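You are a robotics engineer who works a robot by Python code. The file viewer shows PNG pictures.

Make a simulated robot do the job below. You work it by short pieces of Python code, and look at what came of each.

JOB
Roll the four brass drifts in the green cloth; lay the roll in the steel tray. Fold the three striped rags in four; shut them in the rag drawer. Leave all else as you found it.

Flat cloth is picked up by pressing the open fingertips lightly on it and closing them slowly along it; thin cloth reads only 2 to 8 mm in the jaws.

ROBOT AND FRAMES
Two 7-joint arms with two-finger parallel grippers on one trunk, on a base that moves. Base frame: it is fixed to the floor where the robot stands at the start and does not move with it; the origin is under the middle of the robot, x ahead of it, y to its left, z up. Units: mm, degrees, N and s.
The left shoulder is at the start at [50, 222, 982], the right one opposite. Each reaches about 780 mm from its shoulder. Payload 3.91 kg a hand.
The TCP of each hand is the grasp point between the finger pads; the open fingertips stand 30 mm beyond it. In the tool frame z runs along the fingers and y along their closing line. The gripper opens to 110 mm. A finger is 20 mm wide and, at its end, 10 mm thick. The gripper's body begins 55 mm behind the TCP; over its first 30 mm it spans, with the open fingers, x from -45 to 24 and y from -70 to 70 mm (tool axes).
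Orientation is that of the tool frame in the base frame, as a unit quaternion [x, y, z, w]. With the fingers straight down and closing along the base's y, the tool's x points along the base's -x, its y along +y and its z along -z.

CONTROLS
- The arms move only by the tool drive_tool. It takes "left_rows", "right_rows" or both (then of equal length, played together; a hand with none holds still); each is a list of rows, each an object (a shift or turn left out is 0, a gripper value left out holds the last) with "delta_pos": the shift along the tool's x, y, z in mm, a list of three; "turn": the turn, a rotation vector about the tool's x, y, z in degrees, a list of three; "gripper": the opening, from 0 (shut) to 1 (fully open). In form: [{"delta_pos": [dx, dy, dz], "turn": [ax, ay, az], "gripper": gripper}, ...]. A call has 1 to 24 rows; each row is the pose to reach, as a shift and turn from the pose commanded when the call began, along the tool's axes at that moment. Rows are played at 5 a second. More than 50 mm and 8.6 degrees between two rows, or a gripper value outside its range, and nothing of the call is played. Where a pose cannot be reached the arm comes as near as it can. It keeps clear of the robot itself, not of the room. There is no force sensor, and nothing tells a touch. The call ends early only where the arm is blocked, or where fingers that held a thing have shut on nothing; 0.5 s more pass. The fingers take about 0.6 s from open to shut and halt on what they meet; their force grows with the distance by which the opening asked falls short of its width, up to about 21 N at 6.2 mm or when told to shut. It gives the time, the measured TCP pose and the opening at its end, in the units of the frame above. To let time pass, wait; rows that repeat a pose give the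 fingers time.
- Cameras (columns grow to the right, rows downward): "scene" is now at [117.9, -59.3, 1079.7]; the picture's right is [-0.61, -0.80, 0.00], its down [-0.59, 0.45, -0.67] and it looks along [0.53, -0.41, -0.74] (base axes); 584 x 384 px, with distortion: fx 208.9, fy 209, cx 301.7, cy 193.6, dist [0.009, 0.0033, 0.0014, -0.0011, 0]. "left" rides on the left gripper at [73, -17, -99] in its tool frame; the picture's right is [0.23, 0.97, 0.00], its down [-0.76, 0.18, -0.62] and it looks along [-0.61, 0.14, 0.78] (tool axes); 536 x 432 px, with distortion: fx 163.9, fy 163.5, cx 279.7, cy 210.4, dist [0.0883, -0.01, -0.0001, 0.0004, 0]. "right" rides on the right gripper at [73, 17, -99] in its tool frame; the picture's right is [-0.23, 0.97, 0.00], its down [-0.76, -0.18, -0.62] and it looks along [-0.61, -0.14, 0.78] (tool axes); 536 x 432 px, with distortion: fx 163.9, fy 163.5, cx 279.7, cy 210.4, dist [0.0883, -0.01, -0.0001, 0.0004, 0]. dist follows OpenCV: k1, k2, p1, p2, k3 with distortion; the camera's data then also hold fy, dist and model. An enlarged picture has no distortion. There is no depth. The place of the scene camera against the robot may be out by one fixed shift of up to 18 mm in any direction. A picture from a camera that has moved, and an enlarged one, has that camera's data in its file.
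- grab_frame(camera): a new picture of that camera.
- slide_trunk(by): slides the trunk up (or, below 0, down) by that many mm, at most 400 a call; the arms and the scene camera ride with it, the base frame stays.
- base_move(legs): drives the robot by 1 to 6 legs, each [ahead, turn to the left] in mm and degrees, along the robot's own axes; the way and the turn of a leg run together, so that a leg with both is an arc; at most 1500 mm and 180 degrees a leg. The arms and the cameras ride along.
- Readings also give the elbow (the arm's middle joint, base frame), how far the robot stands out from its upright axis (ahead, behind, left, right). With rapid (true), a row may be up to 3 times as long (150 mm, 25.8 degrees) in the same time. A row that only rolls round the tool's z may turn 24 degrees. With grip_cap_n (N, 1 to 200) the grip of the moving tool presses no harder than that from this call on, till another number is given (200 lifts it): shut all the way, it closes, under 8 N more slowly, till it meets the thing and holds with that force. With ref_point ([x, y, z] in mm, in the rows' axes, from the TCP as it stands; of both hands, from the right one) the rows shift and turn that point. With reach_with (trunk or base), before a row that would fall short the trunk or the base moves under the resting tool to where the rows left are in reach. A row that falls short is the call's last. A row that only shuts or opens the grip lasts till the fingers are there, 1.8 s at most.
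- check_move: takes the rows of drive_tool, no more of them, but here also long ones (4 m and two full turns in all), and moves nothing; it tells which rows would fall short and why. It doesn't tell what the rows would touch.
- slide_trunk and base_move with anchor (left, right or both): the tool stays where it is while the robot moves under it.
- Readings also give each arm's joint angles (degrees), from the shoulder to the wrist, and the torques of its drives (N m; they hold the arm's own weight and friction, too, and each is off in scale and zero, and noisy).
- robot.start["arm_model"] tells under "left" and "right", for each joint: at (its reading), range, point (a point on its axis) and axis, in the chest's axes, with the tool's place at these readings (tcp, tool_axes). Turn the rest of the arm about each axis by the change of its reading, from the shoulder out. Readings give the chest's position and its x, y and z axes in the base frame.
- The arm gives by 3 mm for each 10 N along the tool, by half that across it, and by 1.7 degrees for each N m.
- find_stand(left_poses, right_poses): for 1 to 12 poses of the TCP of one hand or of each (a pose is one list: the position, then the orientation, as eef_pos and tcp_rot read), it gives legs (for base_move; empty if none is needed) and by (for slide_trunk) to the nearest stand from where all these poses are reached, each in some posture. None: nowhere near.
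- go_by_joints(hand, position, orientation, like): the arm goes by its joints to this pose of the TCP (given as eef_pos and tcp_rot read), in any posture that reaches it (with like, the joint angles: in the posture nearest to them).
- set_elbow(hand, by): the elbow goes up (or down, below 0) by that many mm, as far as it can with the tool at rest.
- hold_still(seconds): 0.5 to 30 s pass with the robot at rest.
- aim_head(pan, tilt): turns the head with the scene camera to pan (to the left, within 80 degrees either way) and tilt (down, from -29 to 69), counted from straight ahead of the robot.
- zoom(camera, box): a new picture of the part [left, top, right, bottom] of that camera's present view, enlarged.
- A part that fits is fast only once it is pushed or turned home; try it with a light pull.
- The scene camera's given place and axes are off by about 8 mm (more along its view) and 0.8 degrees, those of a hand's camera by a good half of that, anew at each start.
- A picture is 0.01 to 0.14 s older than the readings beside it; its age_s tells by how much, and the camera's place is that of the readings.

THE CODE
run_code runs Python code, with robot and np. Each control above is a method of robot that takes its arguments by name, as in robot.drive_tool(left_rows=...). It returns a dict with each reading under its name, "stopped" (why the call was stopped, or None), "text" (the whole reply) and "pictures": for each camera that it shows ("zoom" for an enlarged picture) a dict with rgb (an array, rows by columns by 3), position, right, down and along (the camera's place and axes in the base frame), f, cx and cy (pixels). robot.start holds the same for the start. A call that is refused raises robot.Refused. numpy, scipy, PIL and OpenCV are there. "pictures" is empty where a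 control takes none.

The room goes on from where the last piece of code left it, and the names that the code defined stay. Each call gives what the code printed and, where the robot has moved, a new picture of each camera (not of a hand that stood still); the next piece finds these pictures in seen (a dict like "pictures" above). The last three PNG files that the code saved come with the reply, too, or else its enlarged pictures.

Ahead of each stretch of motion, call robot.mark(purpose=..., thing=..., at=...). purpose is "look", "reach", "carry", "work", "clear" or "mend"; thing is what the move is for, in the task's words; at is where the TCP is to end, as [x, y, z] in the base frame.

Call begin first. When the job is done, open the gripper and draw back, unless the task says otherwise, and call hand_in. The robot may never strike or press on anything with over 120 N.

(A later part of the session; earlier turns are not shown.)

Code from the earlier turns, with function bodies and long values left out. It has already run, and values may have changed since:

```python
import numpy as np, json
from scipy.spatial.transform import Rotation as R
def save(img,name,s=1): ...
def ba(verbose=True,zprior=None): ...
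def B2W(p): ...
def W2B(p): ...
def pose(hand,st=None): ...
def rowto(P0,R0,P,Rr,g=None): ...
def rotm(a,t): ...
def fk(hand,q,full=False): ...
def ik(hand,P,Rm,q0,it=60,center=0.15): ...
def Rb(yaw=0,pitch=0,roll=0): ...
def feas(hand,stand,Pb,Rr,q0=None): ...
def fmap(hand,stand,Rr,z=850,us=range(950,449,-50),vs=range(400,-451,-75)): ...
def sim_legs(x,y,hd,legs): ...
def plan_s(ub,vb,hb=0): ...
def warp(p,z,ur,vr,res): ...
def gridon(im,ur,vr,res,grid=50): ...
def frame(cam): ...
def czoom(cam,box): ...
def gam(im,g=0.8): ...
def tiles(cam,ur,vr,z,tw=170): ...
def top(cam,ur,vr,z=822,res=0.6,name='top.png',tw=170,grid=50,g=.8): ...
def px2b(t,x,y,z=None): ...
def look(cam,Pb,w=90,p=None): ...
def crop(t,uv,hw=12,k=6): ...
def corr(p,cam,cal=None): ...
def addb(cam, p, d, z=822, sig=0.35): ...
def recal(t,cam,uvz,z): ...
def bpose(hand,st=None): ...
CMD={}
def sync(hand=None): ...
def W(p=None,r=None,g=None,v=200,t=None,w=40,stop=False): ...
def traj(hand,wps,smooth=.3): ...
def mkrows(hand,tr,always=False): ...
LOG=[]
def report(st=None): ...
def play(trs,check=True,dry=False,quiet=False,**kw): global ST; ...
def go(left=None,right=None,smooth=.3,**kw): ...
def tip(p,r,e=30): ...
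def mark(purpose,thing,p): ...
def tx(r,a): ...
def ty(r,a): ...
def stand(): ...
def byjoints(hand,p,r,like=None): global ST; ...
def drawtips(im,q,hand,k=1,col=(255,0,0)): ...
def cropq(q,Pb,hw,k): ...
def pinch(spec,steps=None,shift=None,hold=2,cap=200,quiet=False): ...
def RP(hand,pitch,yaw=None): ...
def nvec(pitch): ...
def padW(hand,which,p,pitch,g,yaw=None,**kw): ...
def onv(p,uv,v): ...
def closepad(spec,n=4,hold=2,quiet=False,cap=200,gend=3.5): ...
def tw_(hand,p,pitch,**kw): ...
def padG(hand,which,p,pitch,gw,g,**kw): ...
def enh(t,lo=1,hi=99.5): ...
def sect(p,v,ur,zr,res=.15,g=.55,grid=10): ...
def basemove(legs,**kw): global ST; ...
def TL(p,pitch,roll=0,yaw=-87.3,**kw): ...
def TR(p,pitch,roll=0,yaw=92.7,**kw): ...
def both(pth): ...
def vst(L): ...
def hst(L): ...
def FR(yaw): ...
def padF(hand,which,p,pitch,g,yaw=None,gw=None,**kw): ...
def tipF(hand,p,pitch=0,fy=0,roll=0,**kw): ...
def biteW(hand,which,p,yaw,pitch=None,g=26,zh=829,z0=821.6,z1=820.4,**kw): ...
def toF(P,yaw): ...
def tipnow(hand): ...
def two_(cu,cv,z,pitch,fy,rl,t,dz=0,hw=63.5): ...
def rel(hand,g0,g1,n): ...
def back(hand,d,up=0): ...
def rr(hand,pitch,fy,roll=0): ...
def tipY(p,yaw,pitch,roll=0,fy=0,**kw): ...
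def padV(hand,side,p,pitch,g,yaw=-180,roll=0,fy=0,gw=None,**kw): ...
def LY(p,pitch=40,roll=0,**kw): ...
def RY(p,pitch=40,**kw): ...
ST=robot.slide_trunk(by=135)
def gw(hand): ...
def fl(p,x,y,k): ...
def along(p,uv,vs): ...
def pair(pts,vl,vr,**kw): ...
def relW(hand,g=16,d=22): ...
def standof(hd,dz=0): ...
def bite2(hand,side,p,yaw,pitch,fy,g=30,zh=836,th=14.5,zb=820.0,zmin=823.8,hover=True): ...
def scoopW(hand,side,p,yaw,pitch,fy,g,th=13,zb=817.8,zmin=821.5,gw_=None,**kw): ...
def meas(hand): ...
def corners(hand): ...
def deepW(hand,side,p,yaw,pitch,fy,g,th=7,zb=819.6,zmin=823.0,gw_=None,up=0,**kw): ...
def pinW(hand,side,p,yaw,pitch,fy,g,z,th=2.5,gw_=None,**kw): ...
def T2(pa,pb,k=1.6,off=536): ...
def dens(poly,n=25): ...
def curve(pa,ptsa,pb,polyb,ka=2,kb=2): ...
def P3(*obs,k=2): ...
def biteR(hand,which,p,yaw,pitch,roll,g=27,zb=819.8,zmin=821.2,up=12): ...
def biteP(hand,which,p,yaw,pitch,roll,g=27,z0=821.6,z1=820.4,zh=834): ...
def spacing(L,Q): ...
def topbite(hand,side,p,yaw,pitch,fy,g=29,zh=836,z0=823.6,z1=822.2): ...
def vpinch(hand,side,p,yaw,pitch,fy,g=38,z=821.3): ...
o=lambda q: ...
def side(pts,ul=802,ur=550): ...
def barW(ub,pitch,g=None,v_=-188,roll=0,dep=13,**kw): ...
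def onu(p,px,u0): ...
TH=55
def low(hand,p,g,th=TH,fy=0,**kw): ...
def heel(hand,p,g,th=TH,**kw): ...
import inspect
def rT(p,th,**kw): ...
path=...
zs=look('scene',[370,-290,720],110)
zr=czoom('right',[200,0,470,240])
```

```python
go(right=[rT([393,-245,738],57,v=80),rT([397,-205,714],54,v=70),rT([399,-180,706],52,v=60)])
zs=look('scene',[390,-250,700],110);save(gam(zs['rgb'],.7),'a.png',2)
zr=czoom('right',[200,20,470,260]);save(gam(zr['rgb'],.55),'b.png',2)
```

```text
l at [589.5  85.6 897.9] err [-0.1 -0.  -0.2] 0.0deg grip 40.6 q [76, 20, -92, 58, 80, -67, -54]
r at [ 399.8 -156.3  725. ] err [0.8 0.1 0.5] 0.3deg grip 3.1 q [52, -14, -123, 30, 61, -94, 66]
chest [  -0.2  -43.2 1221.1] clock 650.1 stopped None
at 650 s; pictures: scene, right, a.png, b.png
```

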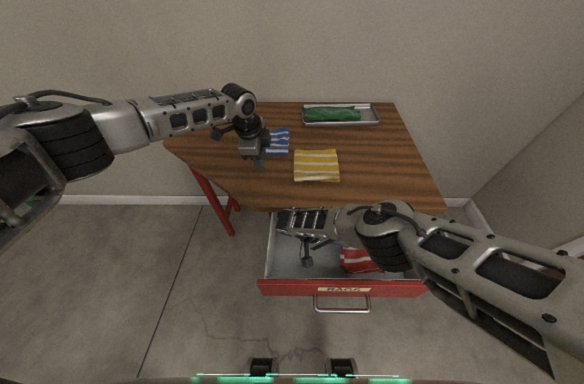

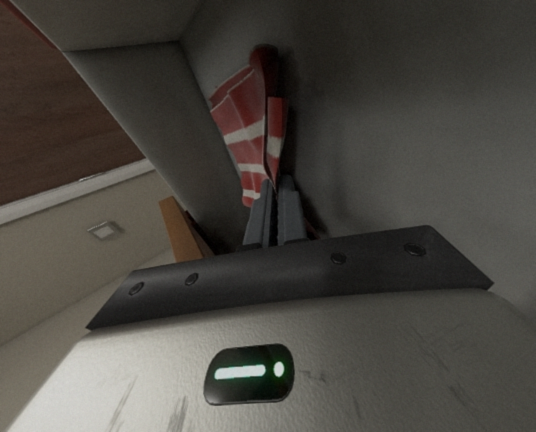

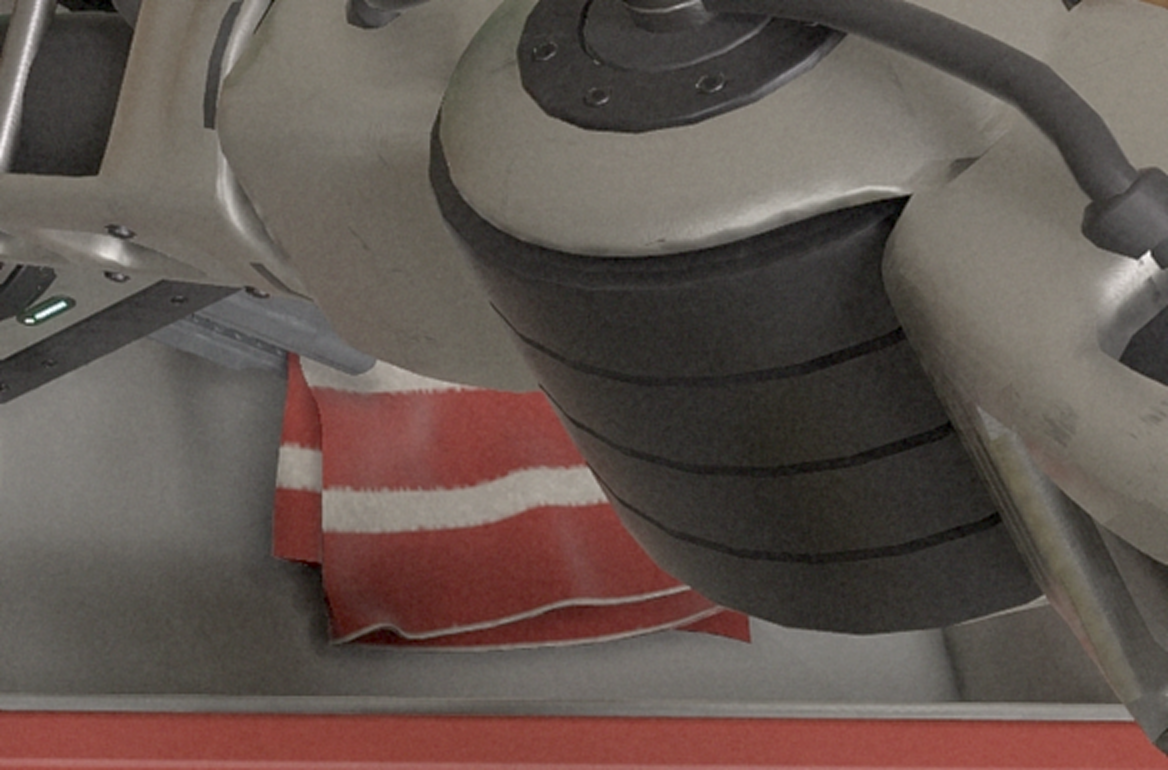

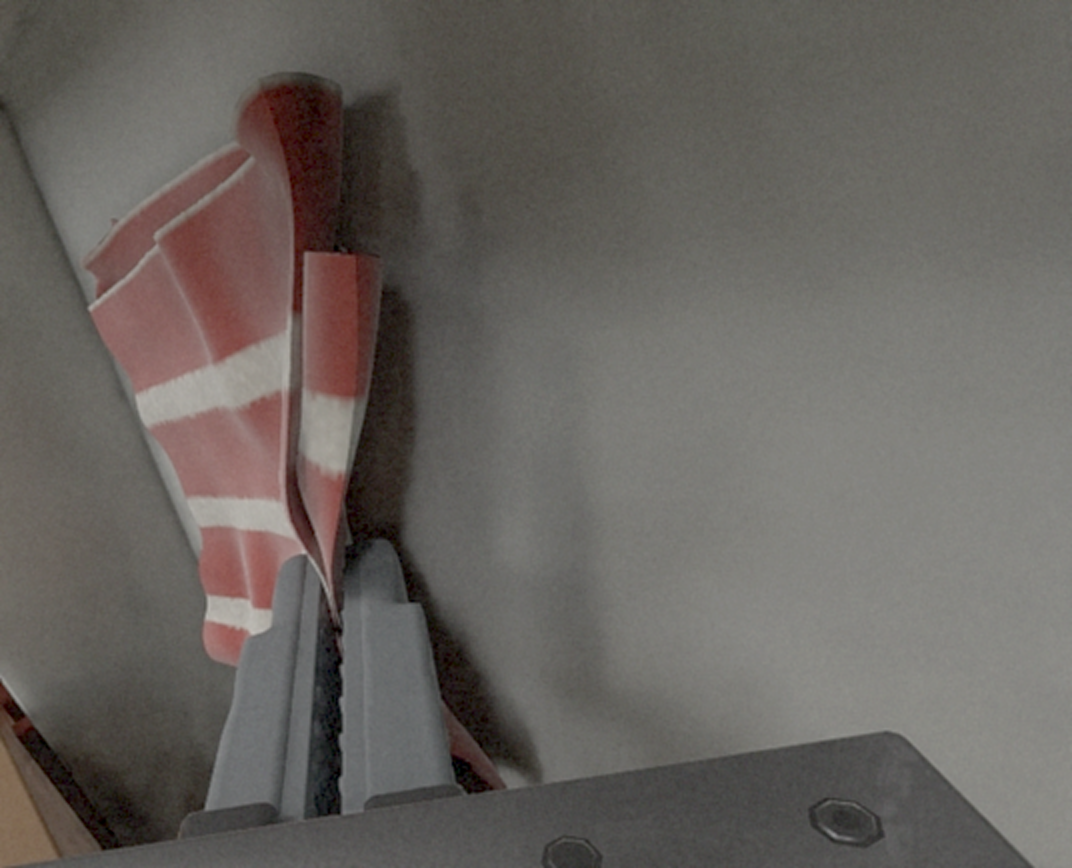

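```python
def lowR(p,g,th,**kw): return low('right',p,g,th,fy=-90,**kw)
rel=[lowR([399,-171,697],0,49,gw=3,v=40,stop=True),lowR([399,-170,697],20,49,t=.5,stop=True),lowR([399,-146,704],20,45,v=50),lowR([398,-135,745],24,38,v=110)]
c=go(right=rel,dry=True)
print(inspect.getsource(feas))
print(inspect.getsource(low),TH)
```

```text
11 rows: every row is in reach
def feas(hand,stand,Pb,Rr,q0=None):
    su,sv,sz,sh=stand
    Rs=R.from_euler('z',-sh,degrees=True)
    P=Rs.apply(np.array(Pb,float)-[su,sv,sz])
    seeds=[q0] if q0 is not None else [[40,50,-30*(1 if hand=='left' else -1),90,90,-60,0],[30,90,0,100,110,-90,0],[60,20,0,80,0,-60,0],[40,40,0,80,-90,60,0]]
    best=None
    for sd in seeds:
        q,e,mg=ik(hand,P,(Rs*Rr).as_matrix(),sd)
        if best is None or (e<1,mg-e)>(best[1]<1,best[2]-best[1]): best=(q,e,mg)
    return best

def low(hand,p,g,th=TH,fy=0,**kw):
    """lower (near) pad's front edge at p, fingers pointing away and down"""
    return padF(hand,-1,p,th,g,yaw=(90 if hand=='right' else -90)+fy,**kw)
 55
at 650 s; pictures: scene
```

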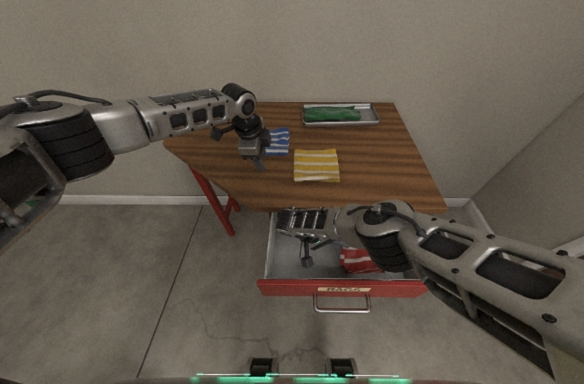

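```python
stand=(0,-43.2,1221,0)
def seq(hand,ws,q0=None):
    q=np.array(ST[hand+'_joint angles']) if q0 is None else q0
    for w_ in ws:
        q,e,mg=feas(hand,stand,w_['p'],w_['r'],q)
        print(np.round(w_['p']+w_['r'].apply([0,0,30])),np.round(q).astype(int).tolist(),'err %.1f margin %.0f'%(e,mg))
    return q
ws=rel[-1:]+[tipY([400,-120,850],0,0,-15),tipY([520,-85,880],-45,25,0),tipY([610,-85,840],-90,47),tipY([480,-85,840],-90,47),tipY([420,-85,830],-90,55),tipY([456,-85,830],-90,55),tipY([400,-85,900],-90,60),
 tipY([380,-40,905],-90,64,0,fy=45),tipY([375,20,890],-90,64,0,fy=90),tipY([375,25,815],-90,62,0,fy=90),tipY([386,-10,770],-90,58,0,fy=90),tipY([397,-90,714],-90,50,0,fy=90),tipY([399,-120,697],-90,45,0,fy=90)]
seq('right',ws)
print('left')
ws=[tipY([610,-85,840],-90,47),tipY([420,-85,830],-90,55),tipY([400,-85,900],-90,60),
 tipY([380,-40,905],-90,64,0,fy=45),tipY([375,20,890],-90,64,0,fy=90),tipY([375,25,815],-90,62,0,fy=90),tipY([386,-10,770],-90,58,0,fy=90),tipY([397,-90,714],-90,50,0,fy=90),tipY([399,-120,697],-90,45,0,fy=90)]
seq('left',ws)
```

```text
[ 398. -144.  752.] [61, -1, -109, 62, 59, -98, 75] err 0.0 margin 17
[ 400. -120.  850.] [75, 17, -101, 92, 71, -90, 80] err 0.0 margin 25
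[520. -85. 880.] [67, 20, -86, 90, 44, -78, 119] err 0.0 margin 37
[610. -85. 840.] [36, 6, -50, 73, -6, -62, 142] err 0.1 margin 29
[480. -85. 840.] [7, 2, -39, 102, -24, -70, 131] err 0.0 margin 25
[420. -85. 830.] [-12, 0, -37, 109, -42, -56, 133] err 0.0 margin 23
[456. -85. 830.] [-7, -3, -33, 104, -38, -54, 130] err 0.0 margin 20
[400. -85. 900.] [-16, -1, -40, 122, -46, -60, 128] err 0.0 margin 22
[380. -40. 905.] [-1, 29, -43, 126, 11, -40, 100] err 0.0 margin 18
[375.  20. 890.] [45, 35, -78, 99, 105, -31, 28] err 0.0 margin 45
[375.  25. 815.] [33, 28, -69, 86, 101, -37, 18] err 0.0 margin 51
[386. -10. 770.] [28, 26, -61, 78, 98, -43, 11] err 0.0 margin 49
[397. -90. 714.] [25, 28, -55, 69, 96, -50, 2] err 0.0 margin 51
[ 399. -120.  697.] [24, 29, -53, 68, 91, -52, 4] err 0.0 margin 52
left
[610. -85. 840.] [62, -1, -94, 58, 18, -60, -5] err 0.0 margin 22
[420. -85. 830.] [40, 8, -95, 97, -15, -90, 5] err 0.0 margin 25
[400. -85. 900.] [29, 8, -83, 109, -30, -96, -11] err 0.0 margin 19
[380. -40. 905.] [5, -21, -56, 84, -74, -106, -8] err 0.0 margin 2
[375.  20. 890.] [19, -22, -26, 59, -80, -114, 14] err 106.8 margin 1
[375.  25. 815.] [25, -22, -33, 42, -56, -114, 34] err 66.5 margin 1
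[386. -10. 770.] [41, -22, -41, 9, -29, -108, 53] err 152.8 margin 1
[397. -90. 714.] [43, -22, -62, 13, -5, -99, 60] err 181.5 margin 1
[ 399. -120.  697.] [40, -19, -78, 31, 13, -107, 63] err 158.8 margin 4
at 650 s; pictures: none, as the robot has not moved
```

```python
go(right=rel[:1],quiet=True)
mark('clear','red striped rag',[400,-110,850])
go(right=rel[1:]+[tipY([400,-122,825],0,0,-20,g=40,v=130)])
zr=frame('right');save(gam(zr['rgb'],.55),'b.png',2)
t=top('right',(280,520),(-345,-105),z=690,res=.3,name='a.png',g=.55)
```

```text
l at [589.5  85.7 898.2] err [-0.1  0.1  0.1] 0.0deg grip 40.6 q [76, 20, -92, 58, 80, -67, -54]
r at [ 401.3 -111.6  854. ] err [1.3 0.2 0.8] 0.2deg grip 38.2 q [73, 12, -105, 86, 70, -91, 80]
chest [  -0.3  -43.2 1221.4] clock 653.7 stopped None
at 654 s; pictures: scene, right, b.png, a.png
```

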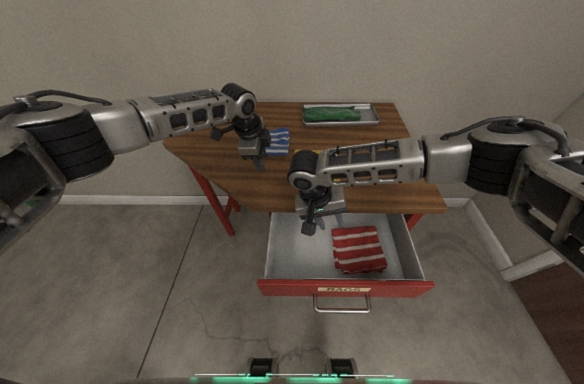

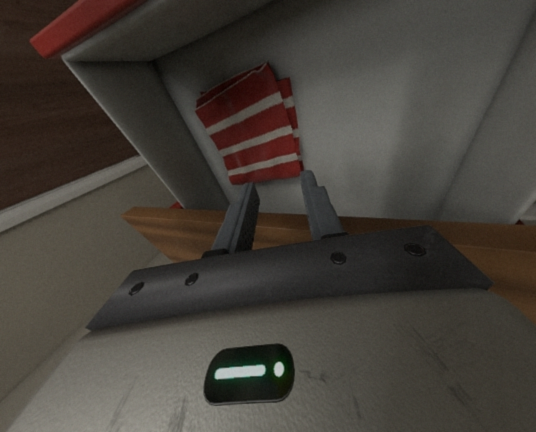

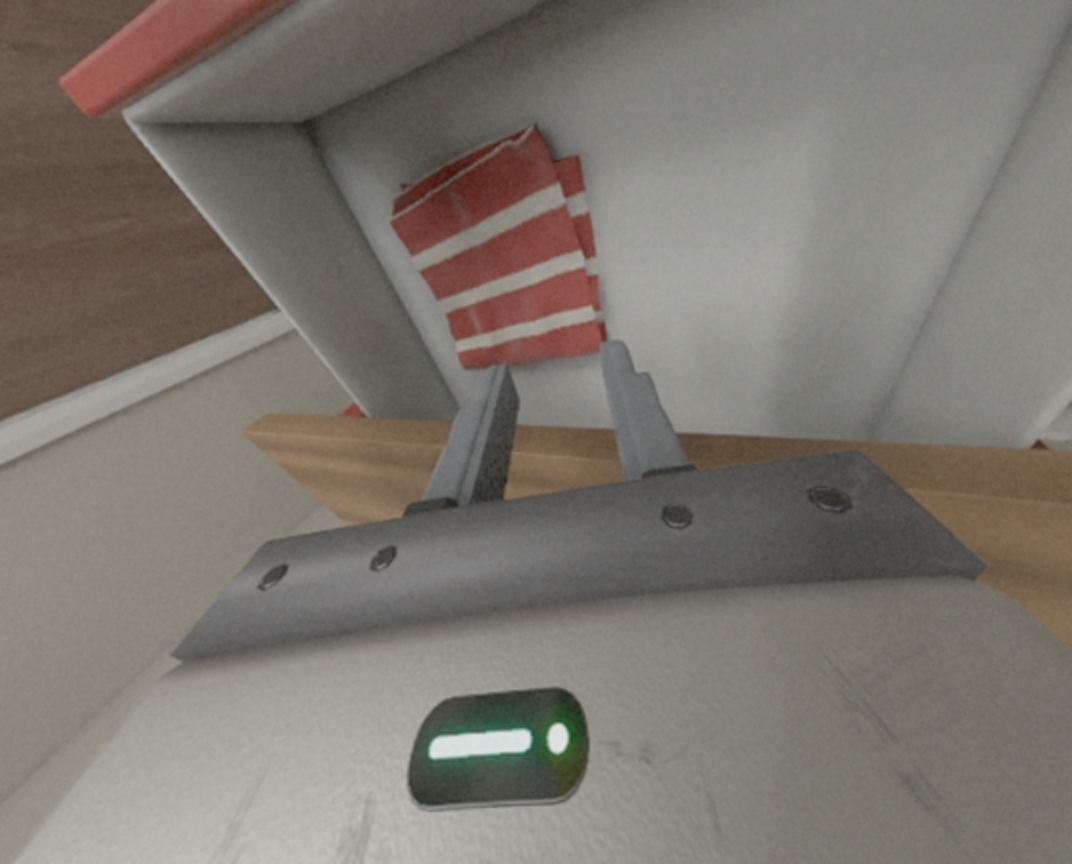

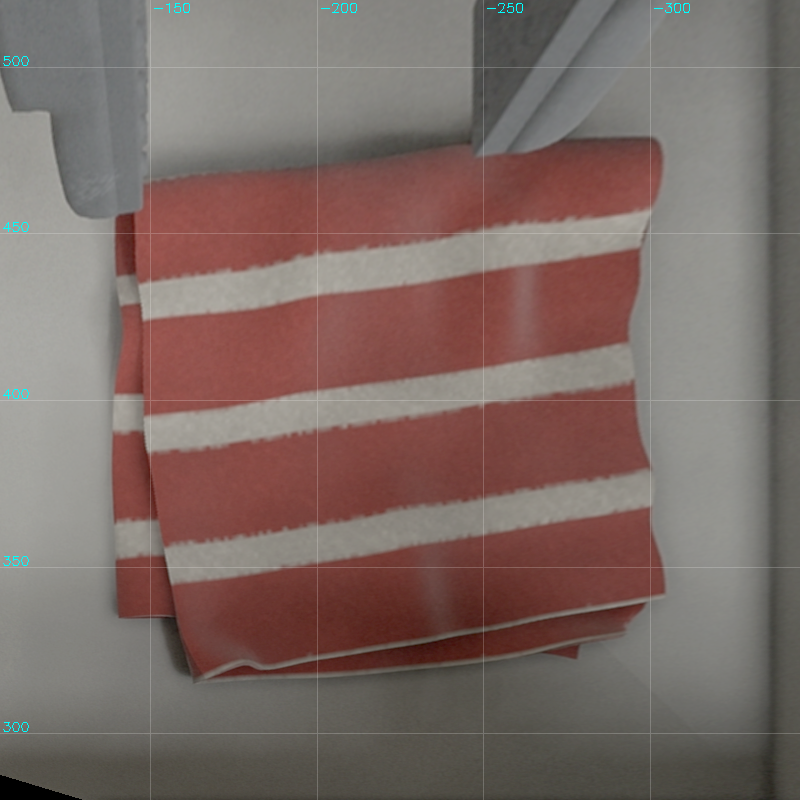

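```python
zs=look('scene',[395,-220,690],75);save(gam(zs['rgb'],.7),'a.png',2)
zr=look('right',[340,-220,690],110);save(gam(zr['rgb'],.55),'b.png',2)
t=top('left',(530,860),(-190,190),z=828,res=.45,name='c.png',g=.7)
```

```text
at 654 s; pictures: a.png, b.png, c.png
```

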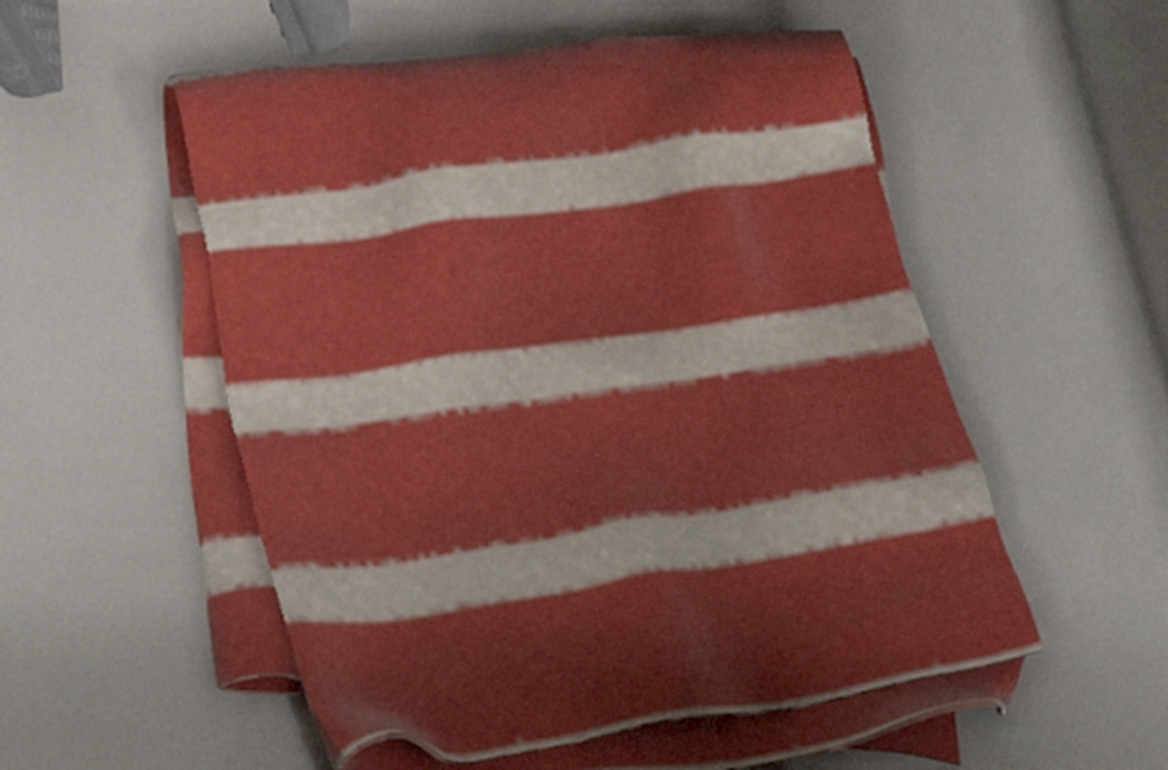

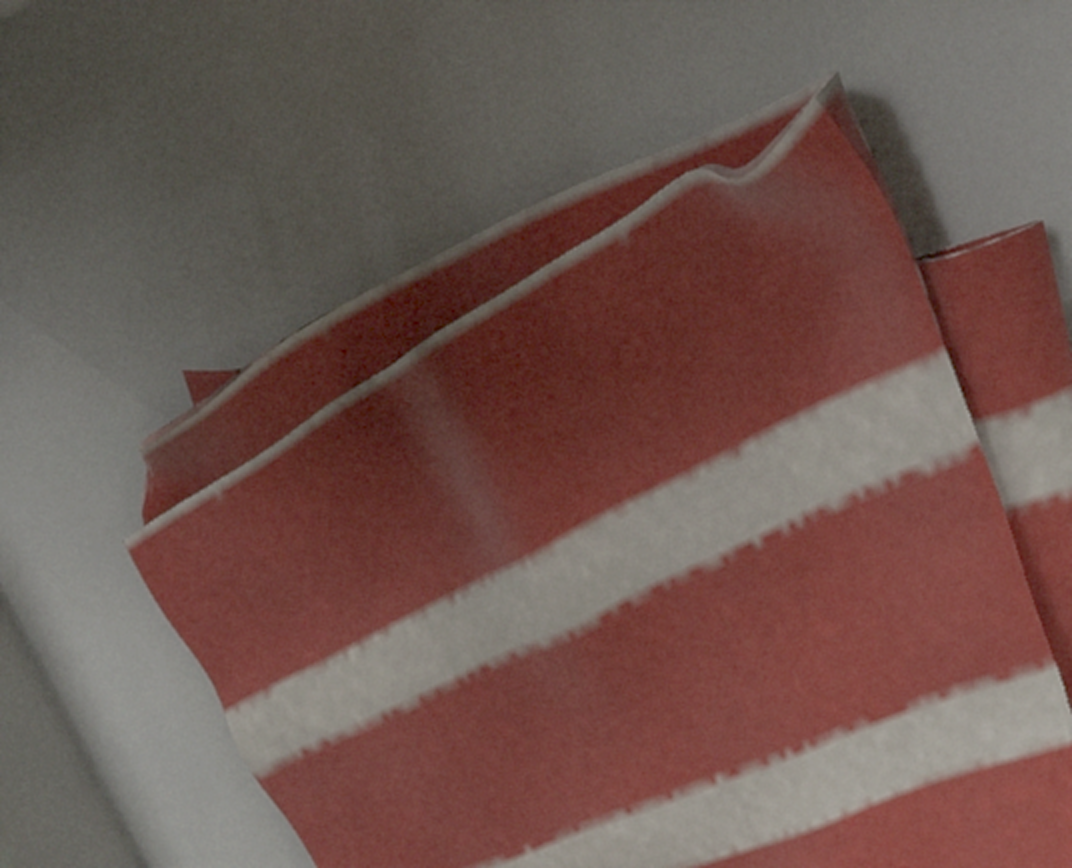

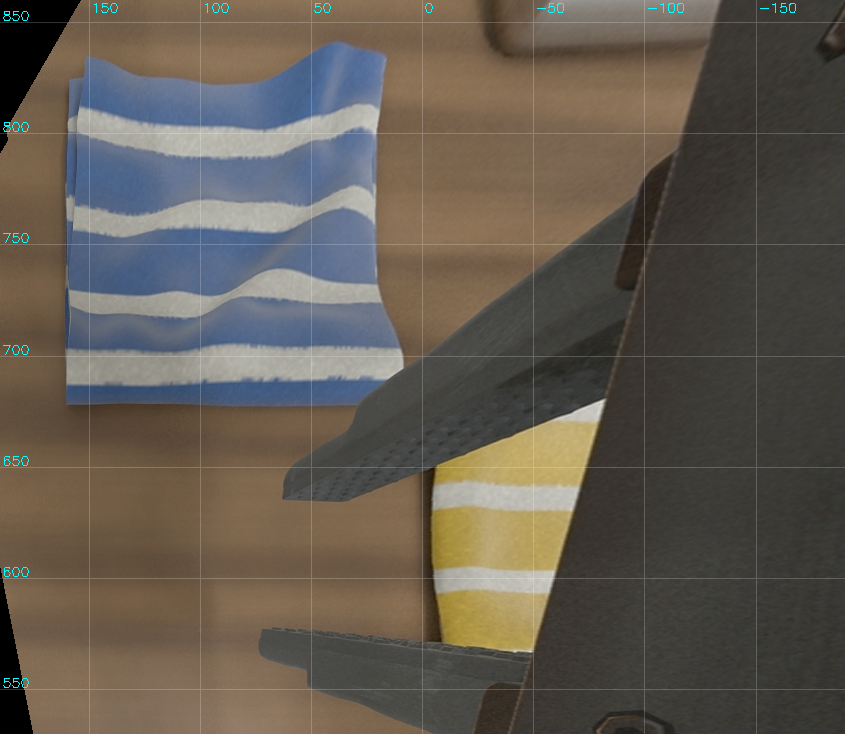

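```python
def lowY(hand,p,g,th,yaw,**kw): return padF2(hand,p,g,th,yaw,**kw)
def lowS(p,g,th,y0,fy=0,gw=None,**kw):
    """lower pad's front edge at p; y0=+90 camera on the right, -90 camera on the left; fy turns the whole about the vertical"""
    Z=R.from_euler('z',fy,degrees=True);r=Z*Rb(y0,th,0);n=r.apply([0,1,0]);n=n*np.sign(n[2] if abs(n[2])>1e-6 else n@Z.apply([1,0,0]))
    c=np.array(p,float)+(g if gw is None else gw)/2*n
    return W(tip(c,r),r,g,**kw)
def heelS(p,g,th,y0,fy=0,**kw):
    d=R.from_euler('z',fy,degrees=True).apply([10*np.cos(np.radians(th)),0,10*np.sin(np.radians(th))])
    return lowS(np.array(p,float)+d,g,th,y0,fy,**kw)
a=heelS([612,-85,821.2],48,47,90);b=heel('right',[612,-85,821.2],48,47);print(a['p'],b['p'])
toY=[tipY([440,-115,880],-10,5,-12,g=48,v=160),tipY([540,-92,895],-55,30,0,v=160),heelS([612,-85,850],48,47,-90,v=140)]
c=go(right=toY+[heelS([612,-85,821.2],48,47,-90),heelS([485,-85,821.2],48,47,-90),lowS([411,-85,814],54,55,-90),lowS([452,-85,786],54,55,-90),lowS([456,-85,824],20,55,-90)],dry=True)
for l in LOG[-14:]:
    print(l['clock'],np.round(bpose('right',l)[0]),np.round(l['right_joint angles']).astype(int).tolist(),l['right_gripper_width'])
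```

```text
[613.2 -85.  866.5] [613.2 -85.  866.5]
24 rows: every row is in reach
616.0 [ 212. -188.  726.] [32, 42, -109, 117, -3, -75, 15] 12.1
618.8 [ 217. -197.  833.] [42, 50, -104, 138, 16, -85, 8] 34.7
622.0 [ 614. -272.  875.] [62, 40, -89, 80, 22, -42, -18] 48.0
625.2 [ 486. -272.  896.] [51, 57, -87, 114, 2, -57, -3] 48.0
627.4 [ 611. -272.  868.] [61, 40, -88, 79, 24, -42, -20] 47.6
628.8 [ 572. -272.  868.] [58, 45, -87, 90, 18, -47, -14] 47.2
632.3 [ 397. -270.  865.] [39, 61, -91, 124, -19, -64, 9] 48.0
635.9 [ 434. -272.  844.] [40, 57, -89, 114, -17, -58, 9] 3.5
640.5 [ 375. -296.  965.] [65, 58, -74, 119, 72, -98, 59] 3.1
643.8 [ 375. -252.  917.] [85, 7, -132, 90, 81, -116, 88] 3.1
646.8 [ 387. -259.  785.] [70, 3, -136, 68, 72, -99, 81] 3.1
650.1 [ 400. -156.  725.] [52, -14, -123, 30, 61, -94, 66] 3.1
650.8 [ 400. -149.  719.] [51, -14, -122, 30, 61, -92, 66] 3.1
653.7 [ 401. -112.  854.] [73, 12, -105, 86, 70, -91, 80] 38.2
at 654 s; pictures: scene
```

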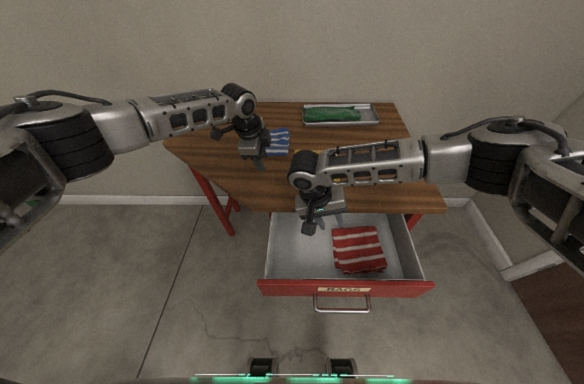

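```python
mark('reach','yellow striped rag',[613,-85,866])
go(right=toY+[heelS([612,-85,821.2],48,47,-90,v=45)])
print(corners('right'))
t=top('right',(520,760),(-200,40),z=828,res=.35,name='a.png',g=.7)
```

```text
l at [589.5  85.7 898.5] err [-0.1  0.1  0.4] 0.0deg grip 40.6 q [76, 20, -92, 58, 80, -67, -54]
r at [614.2 -85.2 868.7] err [ 0.9 -0.2  2.2] 0.3deg grip 47.2 q [53, 11, -73, 66, 10, -58, 158]
chest [  -0.5  -43.1 1220.6] clock 657.8 stopped None
{(1, 'edge'): ([652.2, -85.4], np.float64(865.6)), (1, 'heel'): ([659.0, -85.5], np.float64(872.9)), (-1, 'edge'): ([620.1, -85.2], np.float64(831.0)), (-1, 'heel'): ([613.3, -85.2], np.float64(823.6))}
at 658 s; pictures: scene, right, a.png
```

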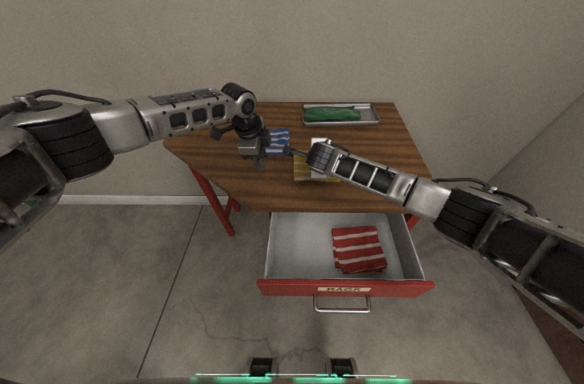

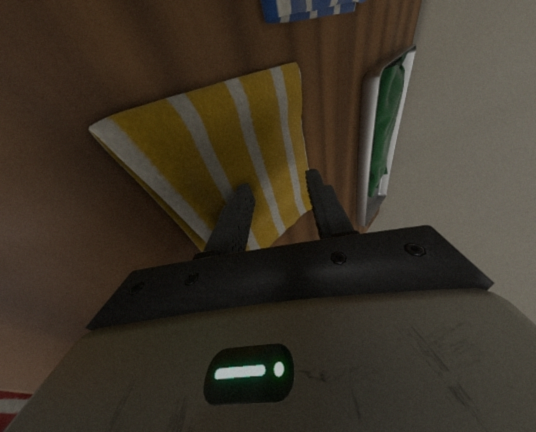

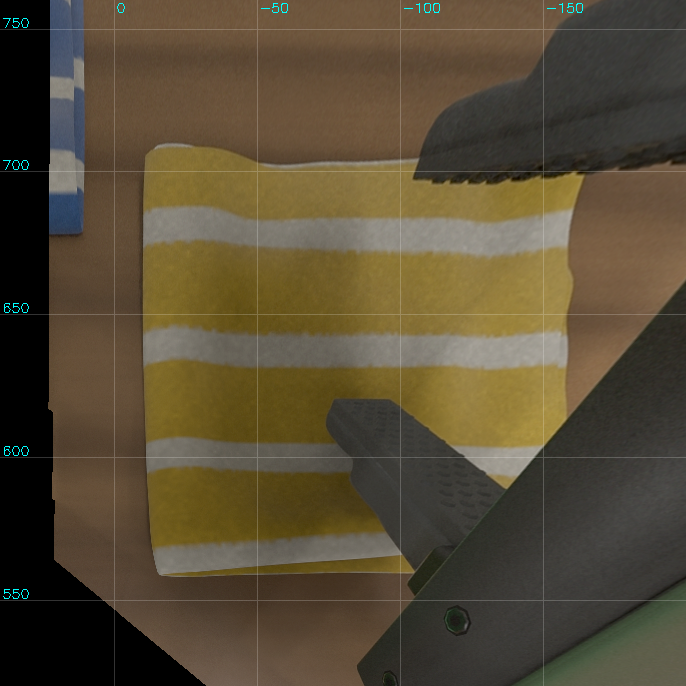

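```python
mark('carry','yellow striped rag to the bench edge',[483,-85,866])
c=go(right=[heelS([482,-85,821.3],48,47,-90,v=65)])
print(corners('right'))
t=top('right',(400,640),(-200,40),z=828,res=.35,name='a.png',g=.7)
zs=look('scene',[490,-85,825],110);save(gam(zs['rgb'],.7),'b.png',2)
```

```text
l at [589.5  85.7 898.1] err [-0.1  0.1  0. ] 0.0deg grip 40.6 q [76, 20, -92, 58, 80, -67, -54]
r at [484.3 -84.6 868.2] err [1.1 0.4 1.6] 0.4deg grip 46.8 q [27, 16, -58, 99, -10, -76, 152]
chest [  -0.4  -43.1 1220.8] clock 660.5 stopped None
{(1, 'edge'): ([522.3, -84.8], np.float64(865.1)), (1, 'heel'): ([529.0, -84.8], np.float64(872.4)), (-1, 'edge'): ([490.5, -84.6], np.float64(830.6)), (-1, 'heel'): ([483.8, -84.5], np.float64(823.3))}
at 661 s; pictures: scene, right, a.png, b.png
```

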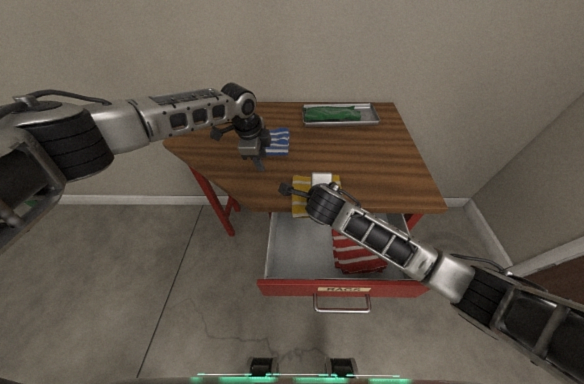

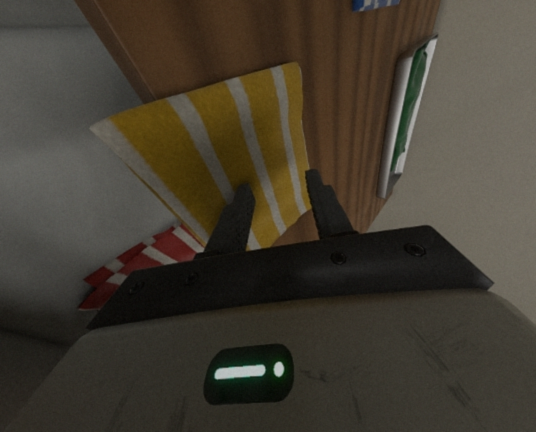

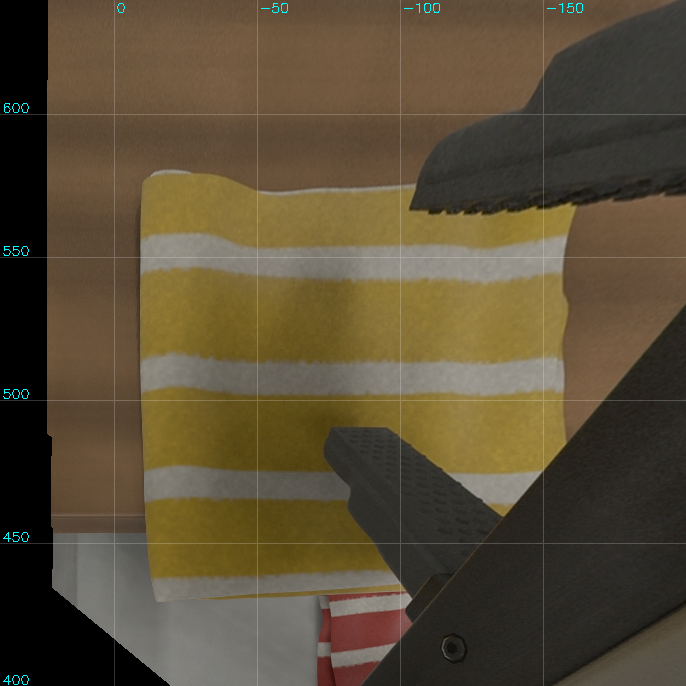

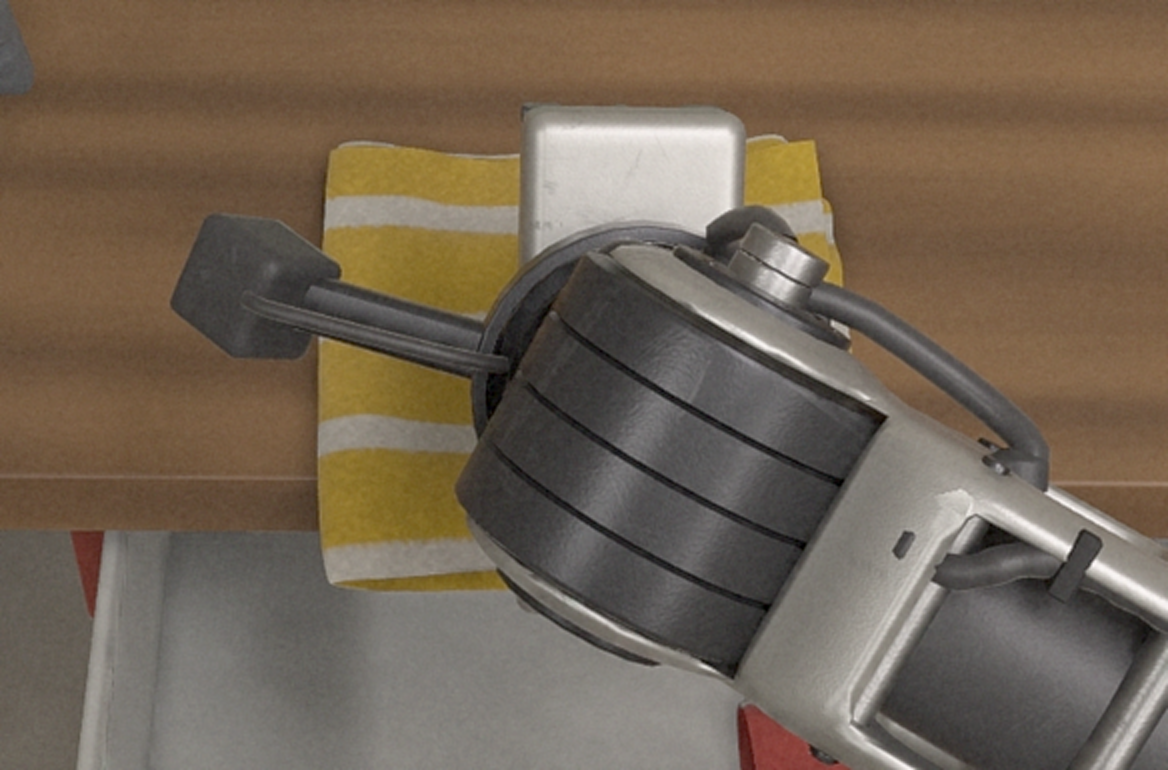

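```python
vy=-86
mark('reach','yellow striped rag',[434,vy,844])
ws=[heelS([478,vy,842],50,49,-90,v=80),lowS([425,vy,846],54,54,-90,v=130),lowS([411,vy,814],54,55,-90,v=110),lowS([452,vy,786],54,55,-90,v=90),lowS([455,vy,806],38,55,-90,v=50),lowS([456,vy,824],20,55,-90,v=40,stop=True)]
c=go(right=ws,dry=True)
go(right=ws)
print(corners('right'))
zr=frame('right');save(gam(zr['rgb'],.55),'b.png',2)
zs=look('left',[450,-85,830],130);save(gam(zs['rgb'],.7),'a.png',2)
```

```text
13 rows: every row is in reach
l at [589.5  85.6 898. ] err [-0.1 -0.  -0.1] 0.0deg grip 40.6 q [76, 20, -92, 58, 80, -67, -54]
r at [438.4 -85.7 850.3] err [1.3 0.3 0.9] 0.3deg grip 20.3 q [10, 13, -53, 104, -30, -68, 151]
chest [  -0.3  -43.2 1220.6] clock 663.7 stopped None
{(1, 'edge'): ([468.8, -85.6], np.float64(841.4)), (1, 'heel'): ([474.5, -85.7], np.float64(849.5)), (-1, 'edge'): ([457.2, -85.6], np.float64(824.7)), (-1, 'heel'): ([451.4, -85.5], np.float64(816.5))}
at 664 s; pictures: scene, right, b.png, a.png
```

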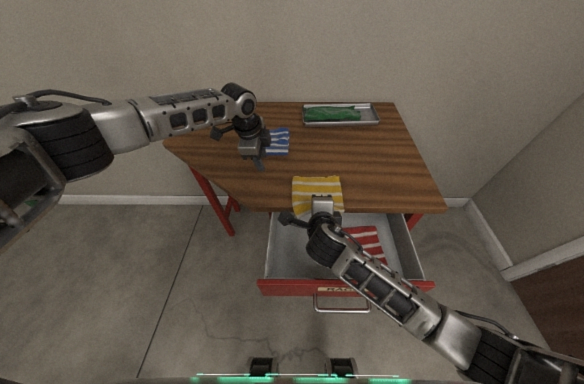

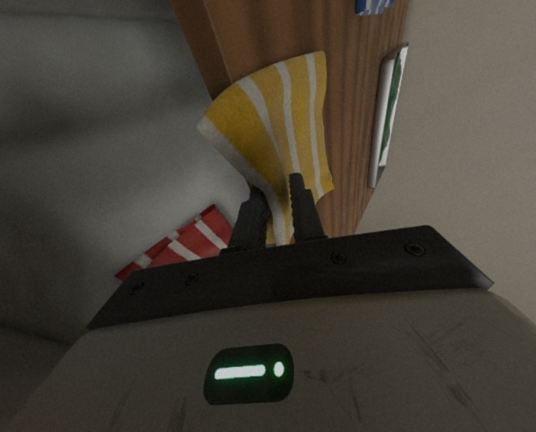

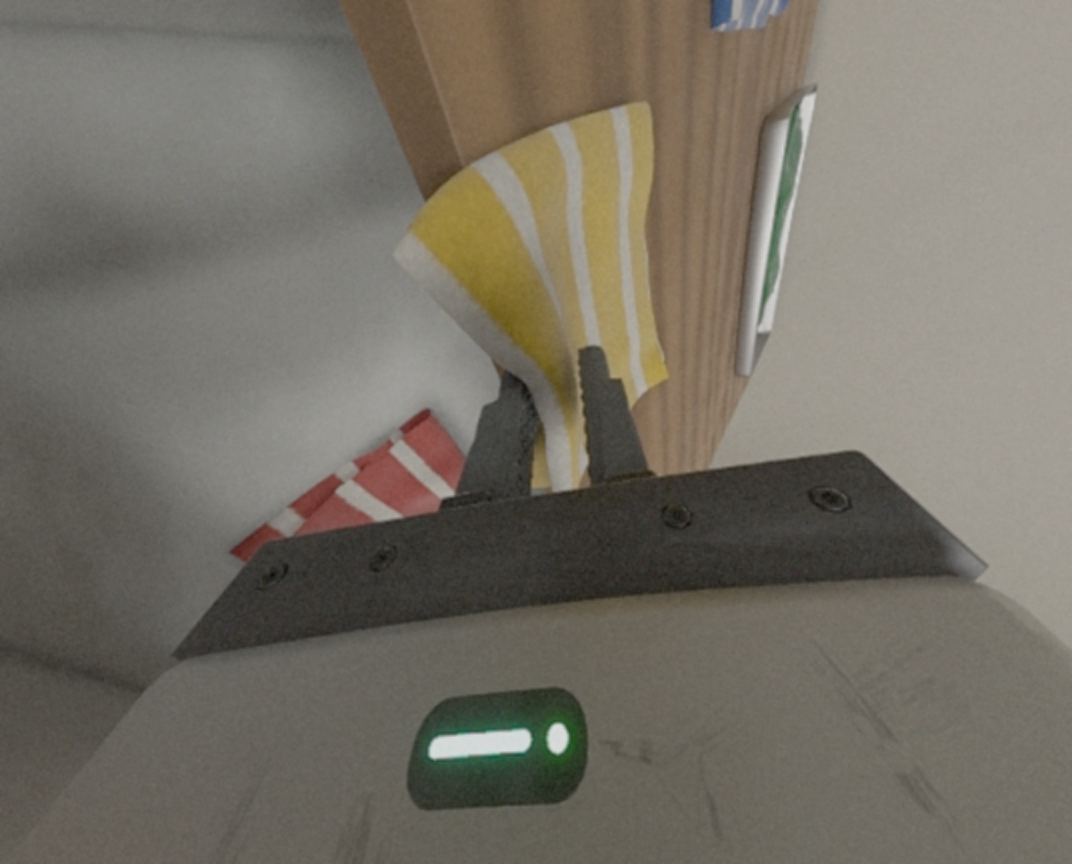

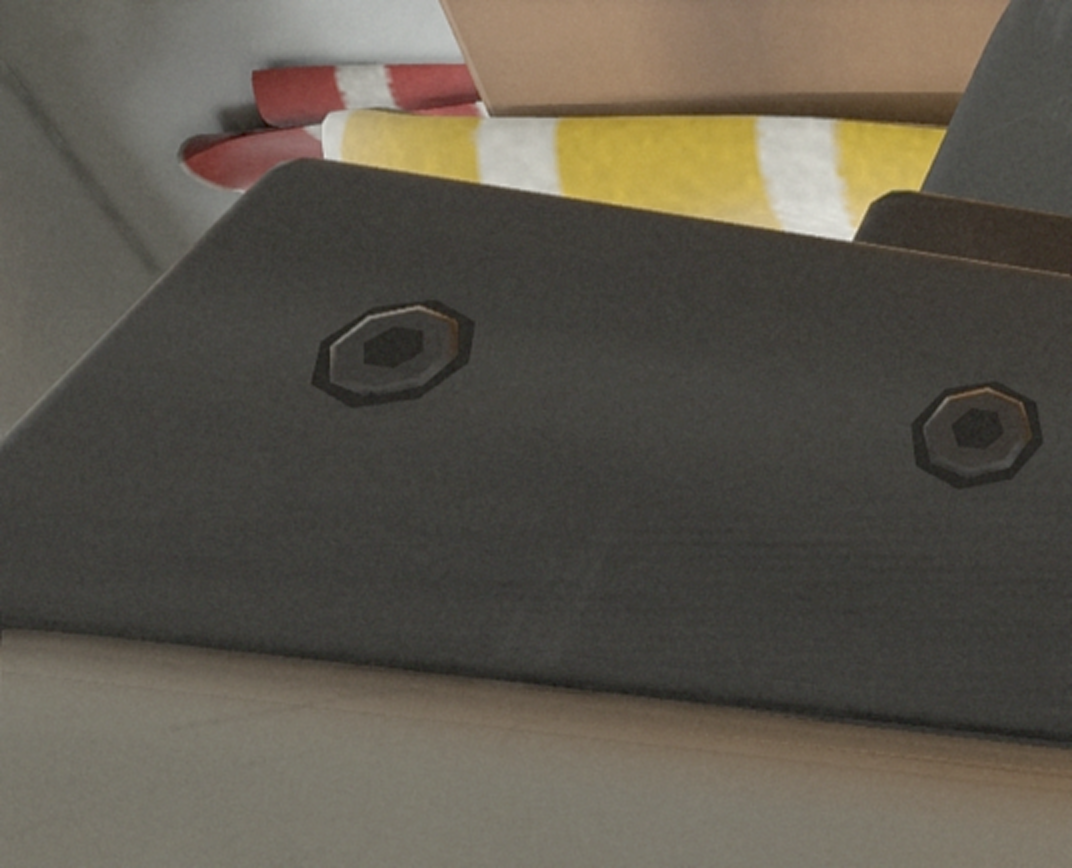

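```python
go(right=[lowS([456,vy,826],0,55,-90,gw=7,t=.6,stop=True),W(t=.2)])
def yT(p,th,fy=90,**kw): return tipY(p,-90,th,0,fy=fy,**kw)
up=[yT([450,vy,865],60,0,v=80),yT([442,vy,915],66,0,v=100),yT([425,vy+4,955],68,5,v=100),yT([385,-40,955],68,45,v=110),yT([374,15,915],68,90,v=110)]
down=[yT([374,24,870],67,v=110),yT([375,26,815],64,v=110),yT([386,-8,770],60,v=80)]
c=go(right=up+down,dry=True)
```

```text
l at [589.5  85.6 898. ] err [-0.1 -0.  -0.1] 0.0deg grip 40.6 q [76, 20, -92, 58, 80, -67, -54]
r at [434.7 -85.3 846.7] err [1.2 0.7 0.6] 0.1deg grip 9.0 q [9, 13, -53, 104, -31, -68, 151]
chest [  -0.3  -43.2 1220.6] clock 664.6 stopped None
27 rows: every row is in reach
at 665 s; pictures: scene, right
```

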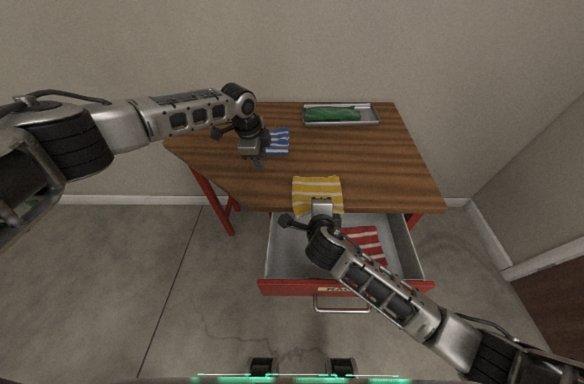

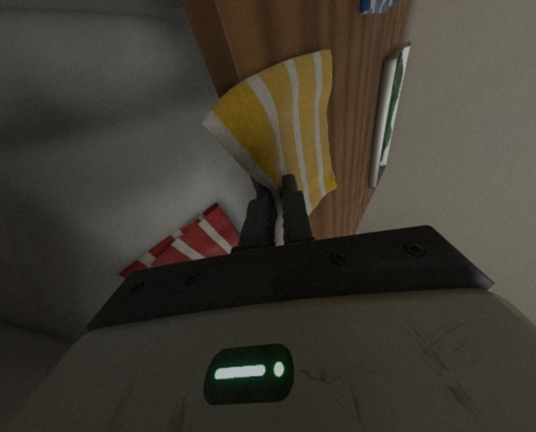

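```python
r_=robot.grab_frame(camera='right');print({k:v for k,v in r_.items() if k not in('pictures','text')});print(r_['text'][:600])
zr=czoom('right',[225,150,335,260]);save(gam(zr['rgb'],.5),'b.png',2)
```

```text
{'stopped': None, 'taken': ''}
taken
at 665 s; pictures: b.png
```

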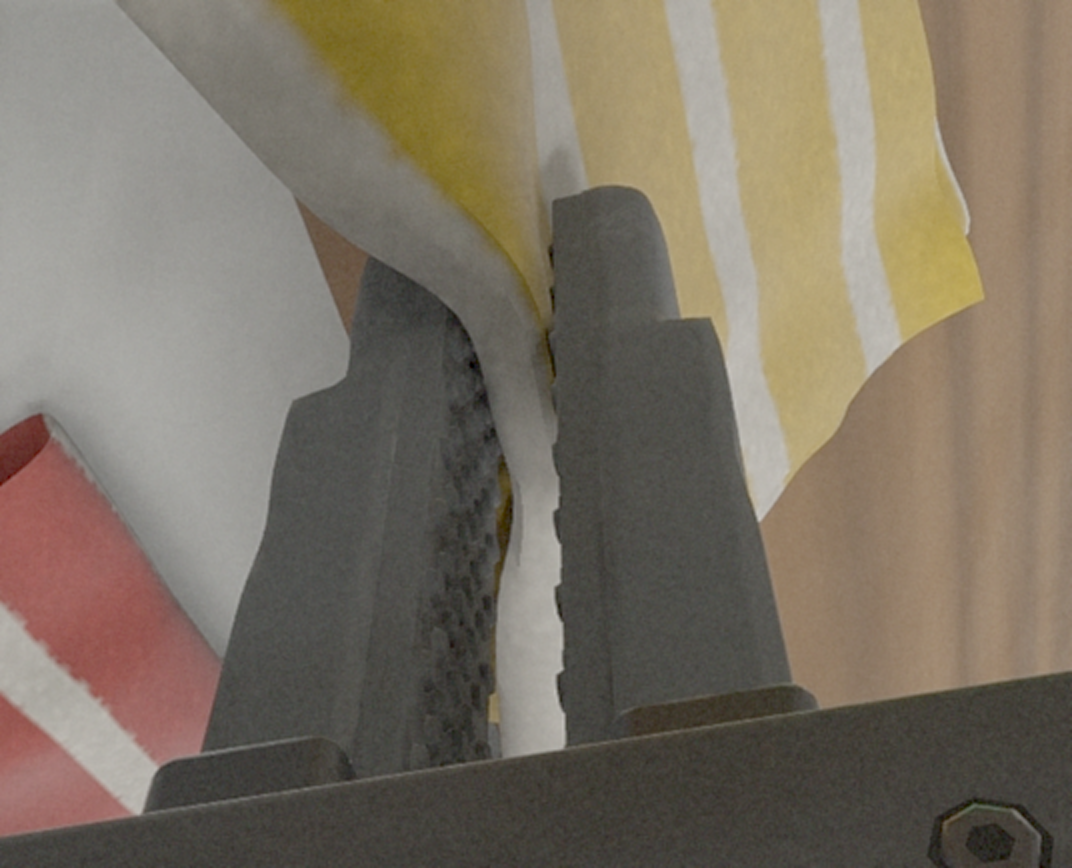

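```python
print(CMD['right'][2])
mark('carry','yellow striped rag into the rag drawer',[399,-125,718])
go(right=[W(t=.3,stop=True),yT([450,vy,865],60,0,v=70)])
zr=czoom('right',[225,150,335,260]);save(gam(zr['rgb'],.5),'b.png',2)
```

```text
0.0
l at [589.5  85.6 898. ] err [-0.1 -0.  -0.1] 0.0deg grip 40.6 q [76, 20, -92, 58, 80, -67, -54]
r at [425.  -86.  880.7] err [0.9 0.  0.7] 0.3deg grip 9.0 q [8, 15, -54, 110, -36, -70, 152]
chest [  -0.2  -43.2 1220.6] clock 666.4 stopped None
at 666 s; pictures: scene, right, b.png
```

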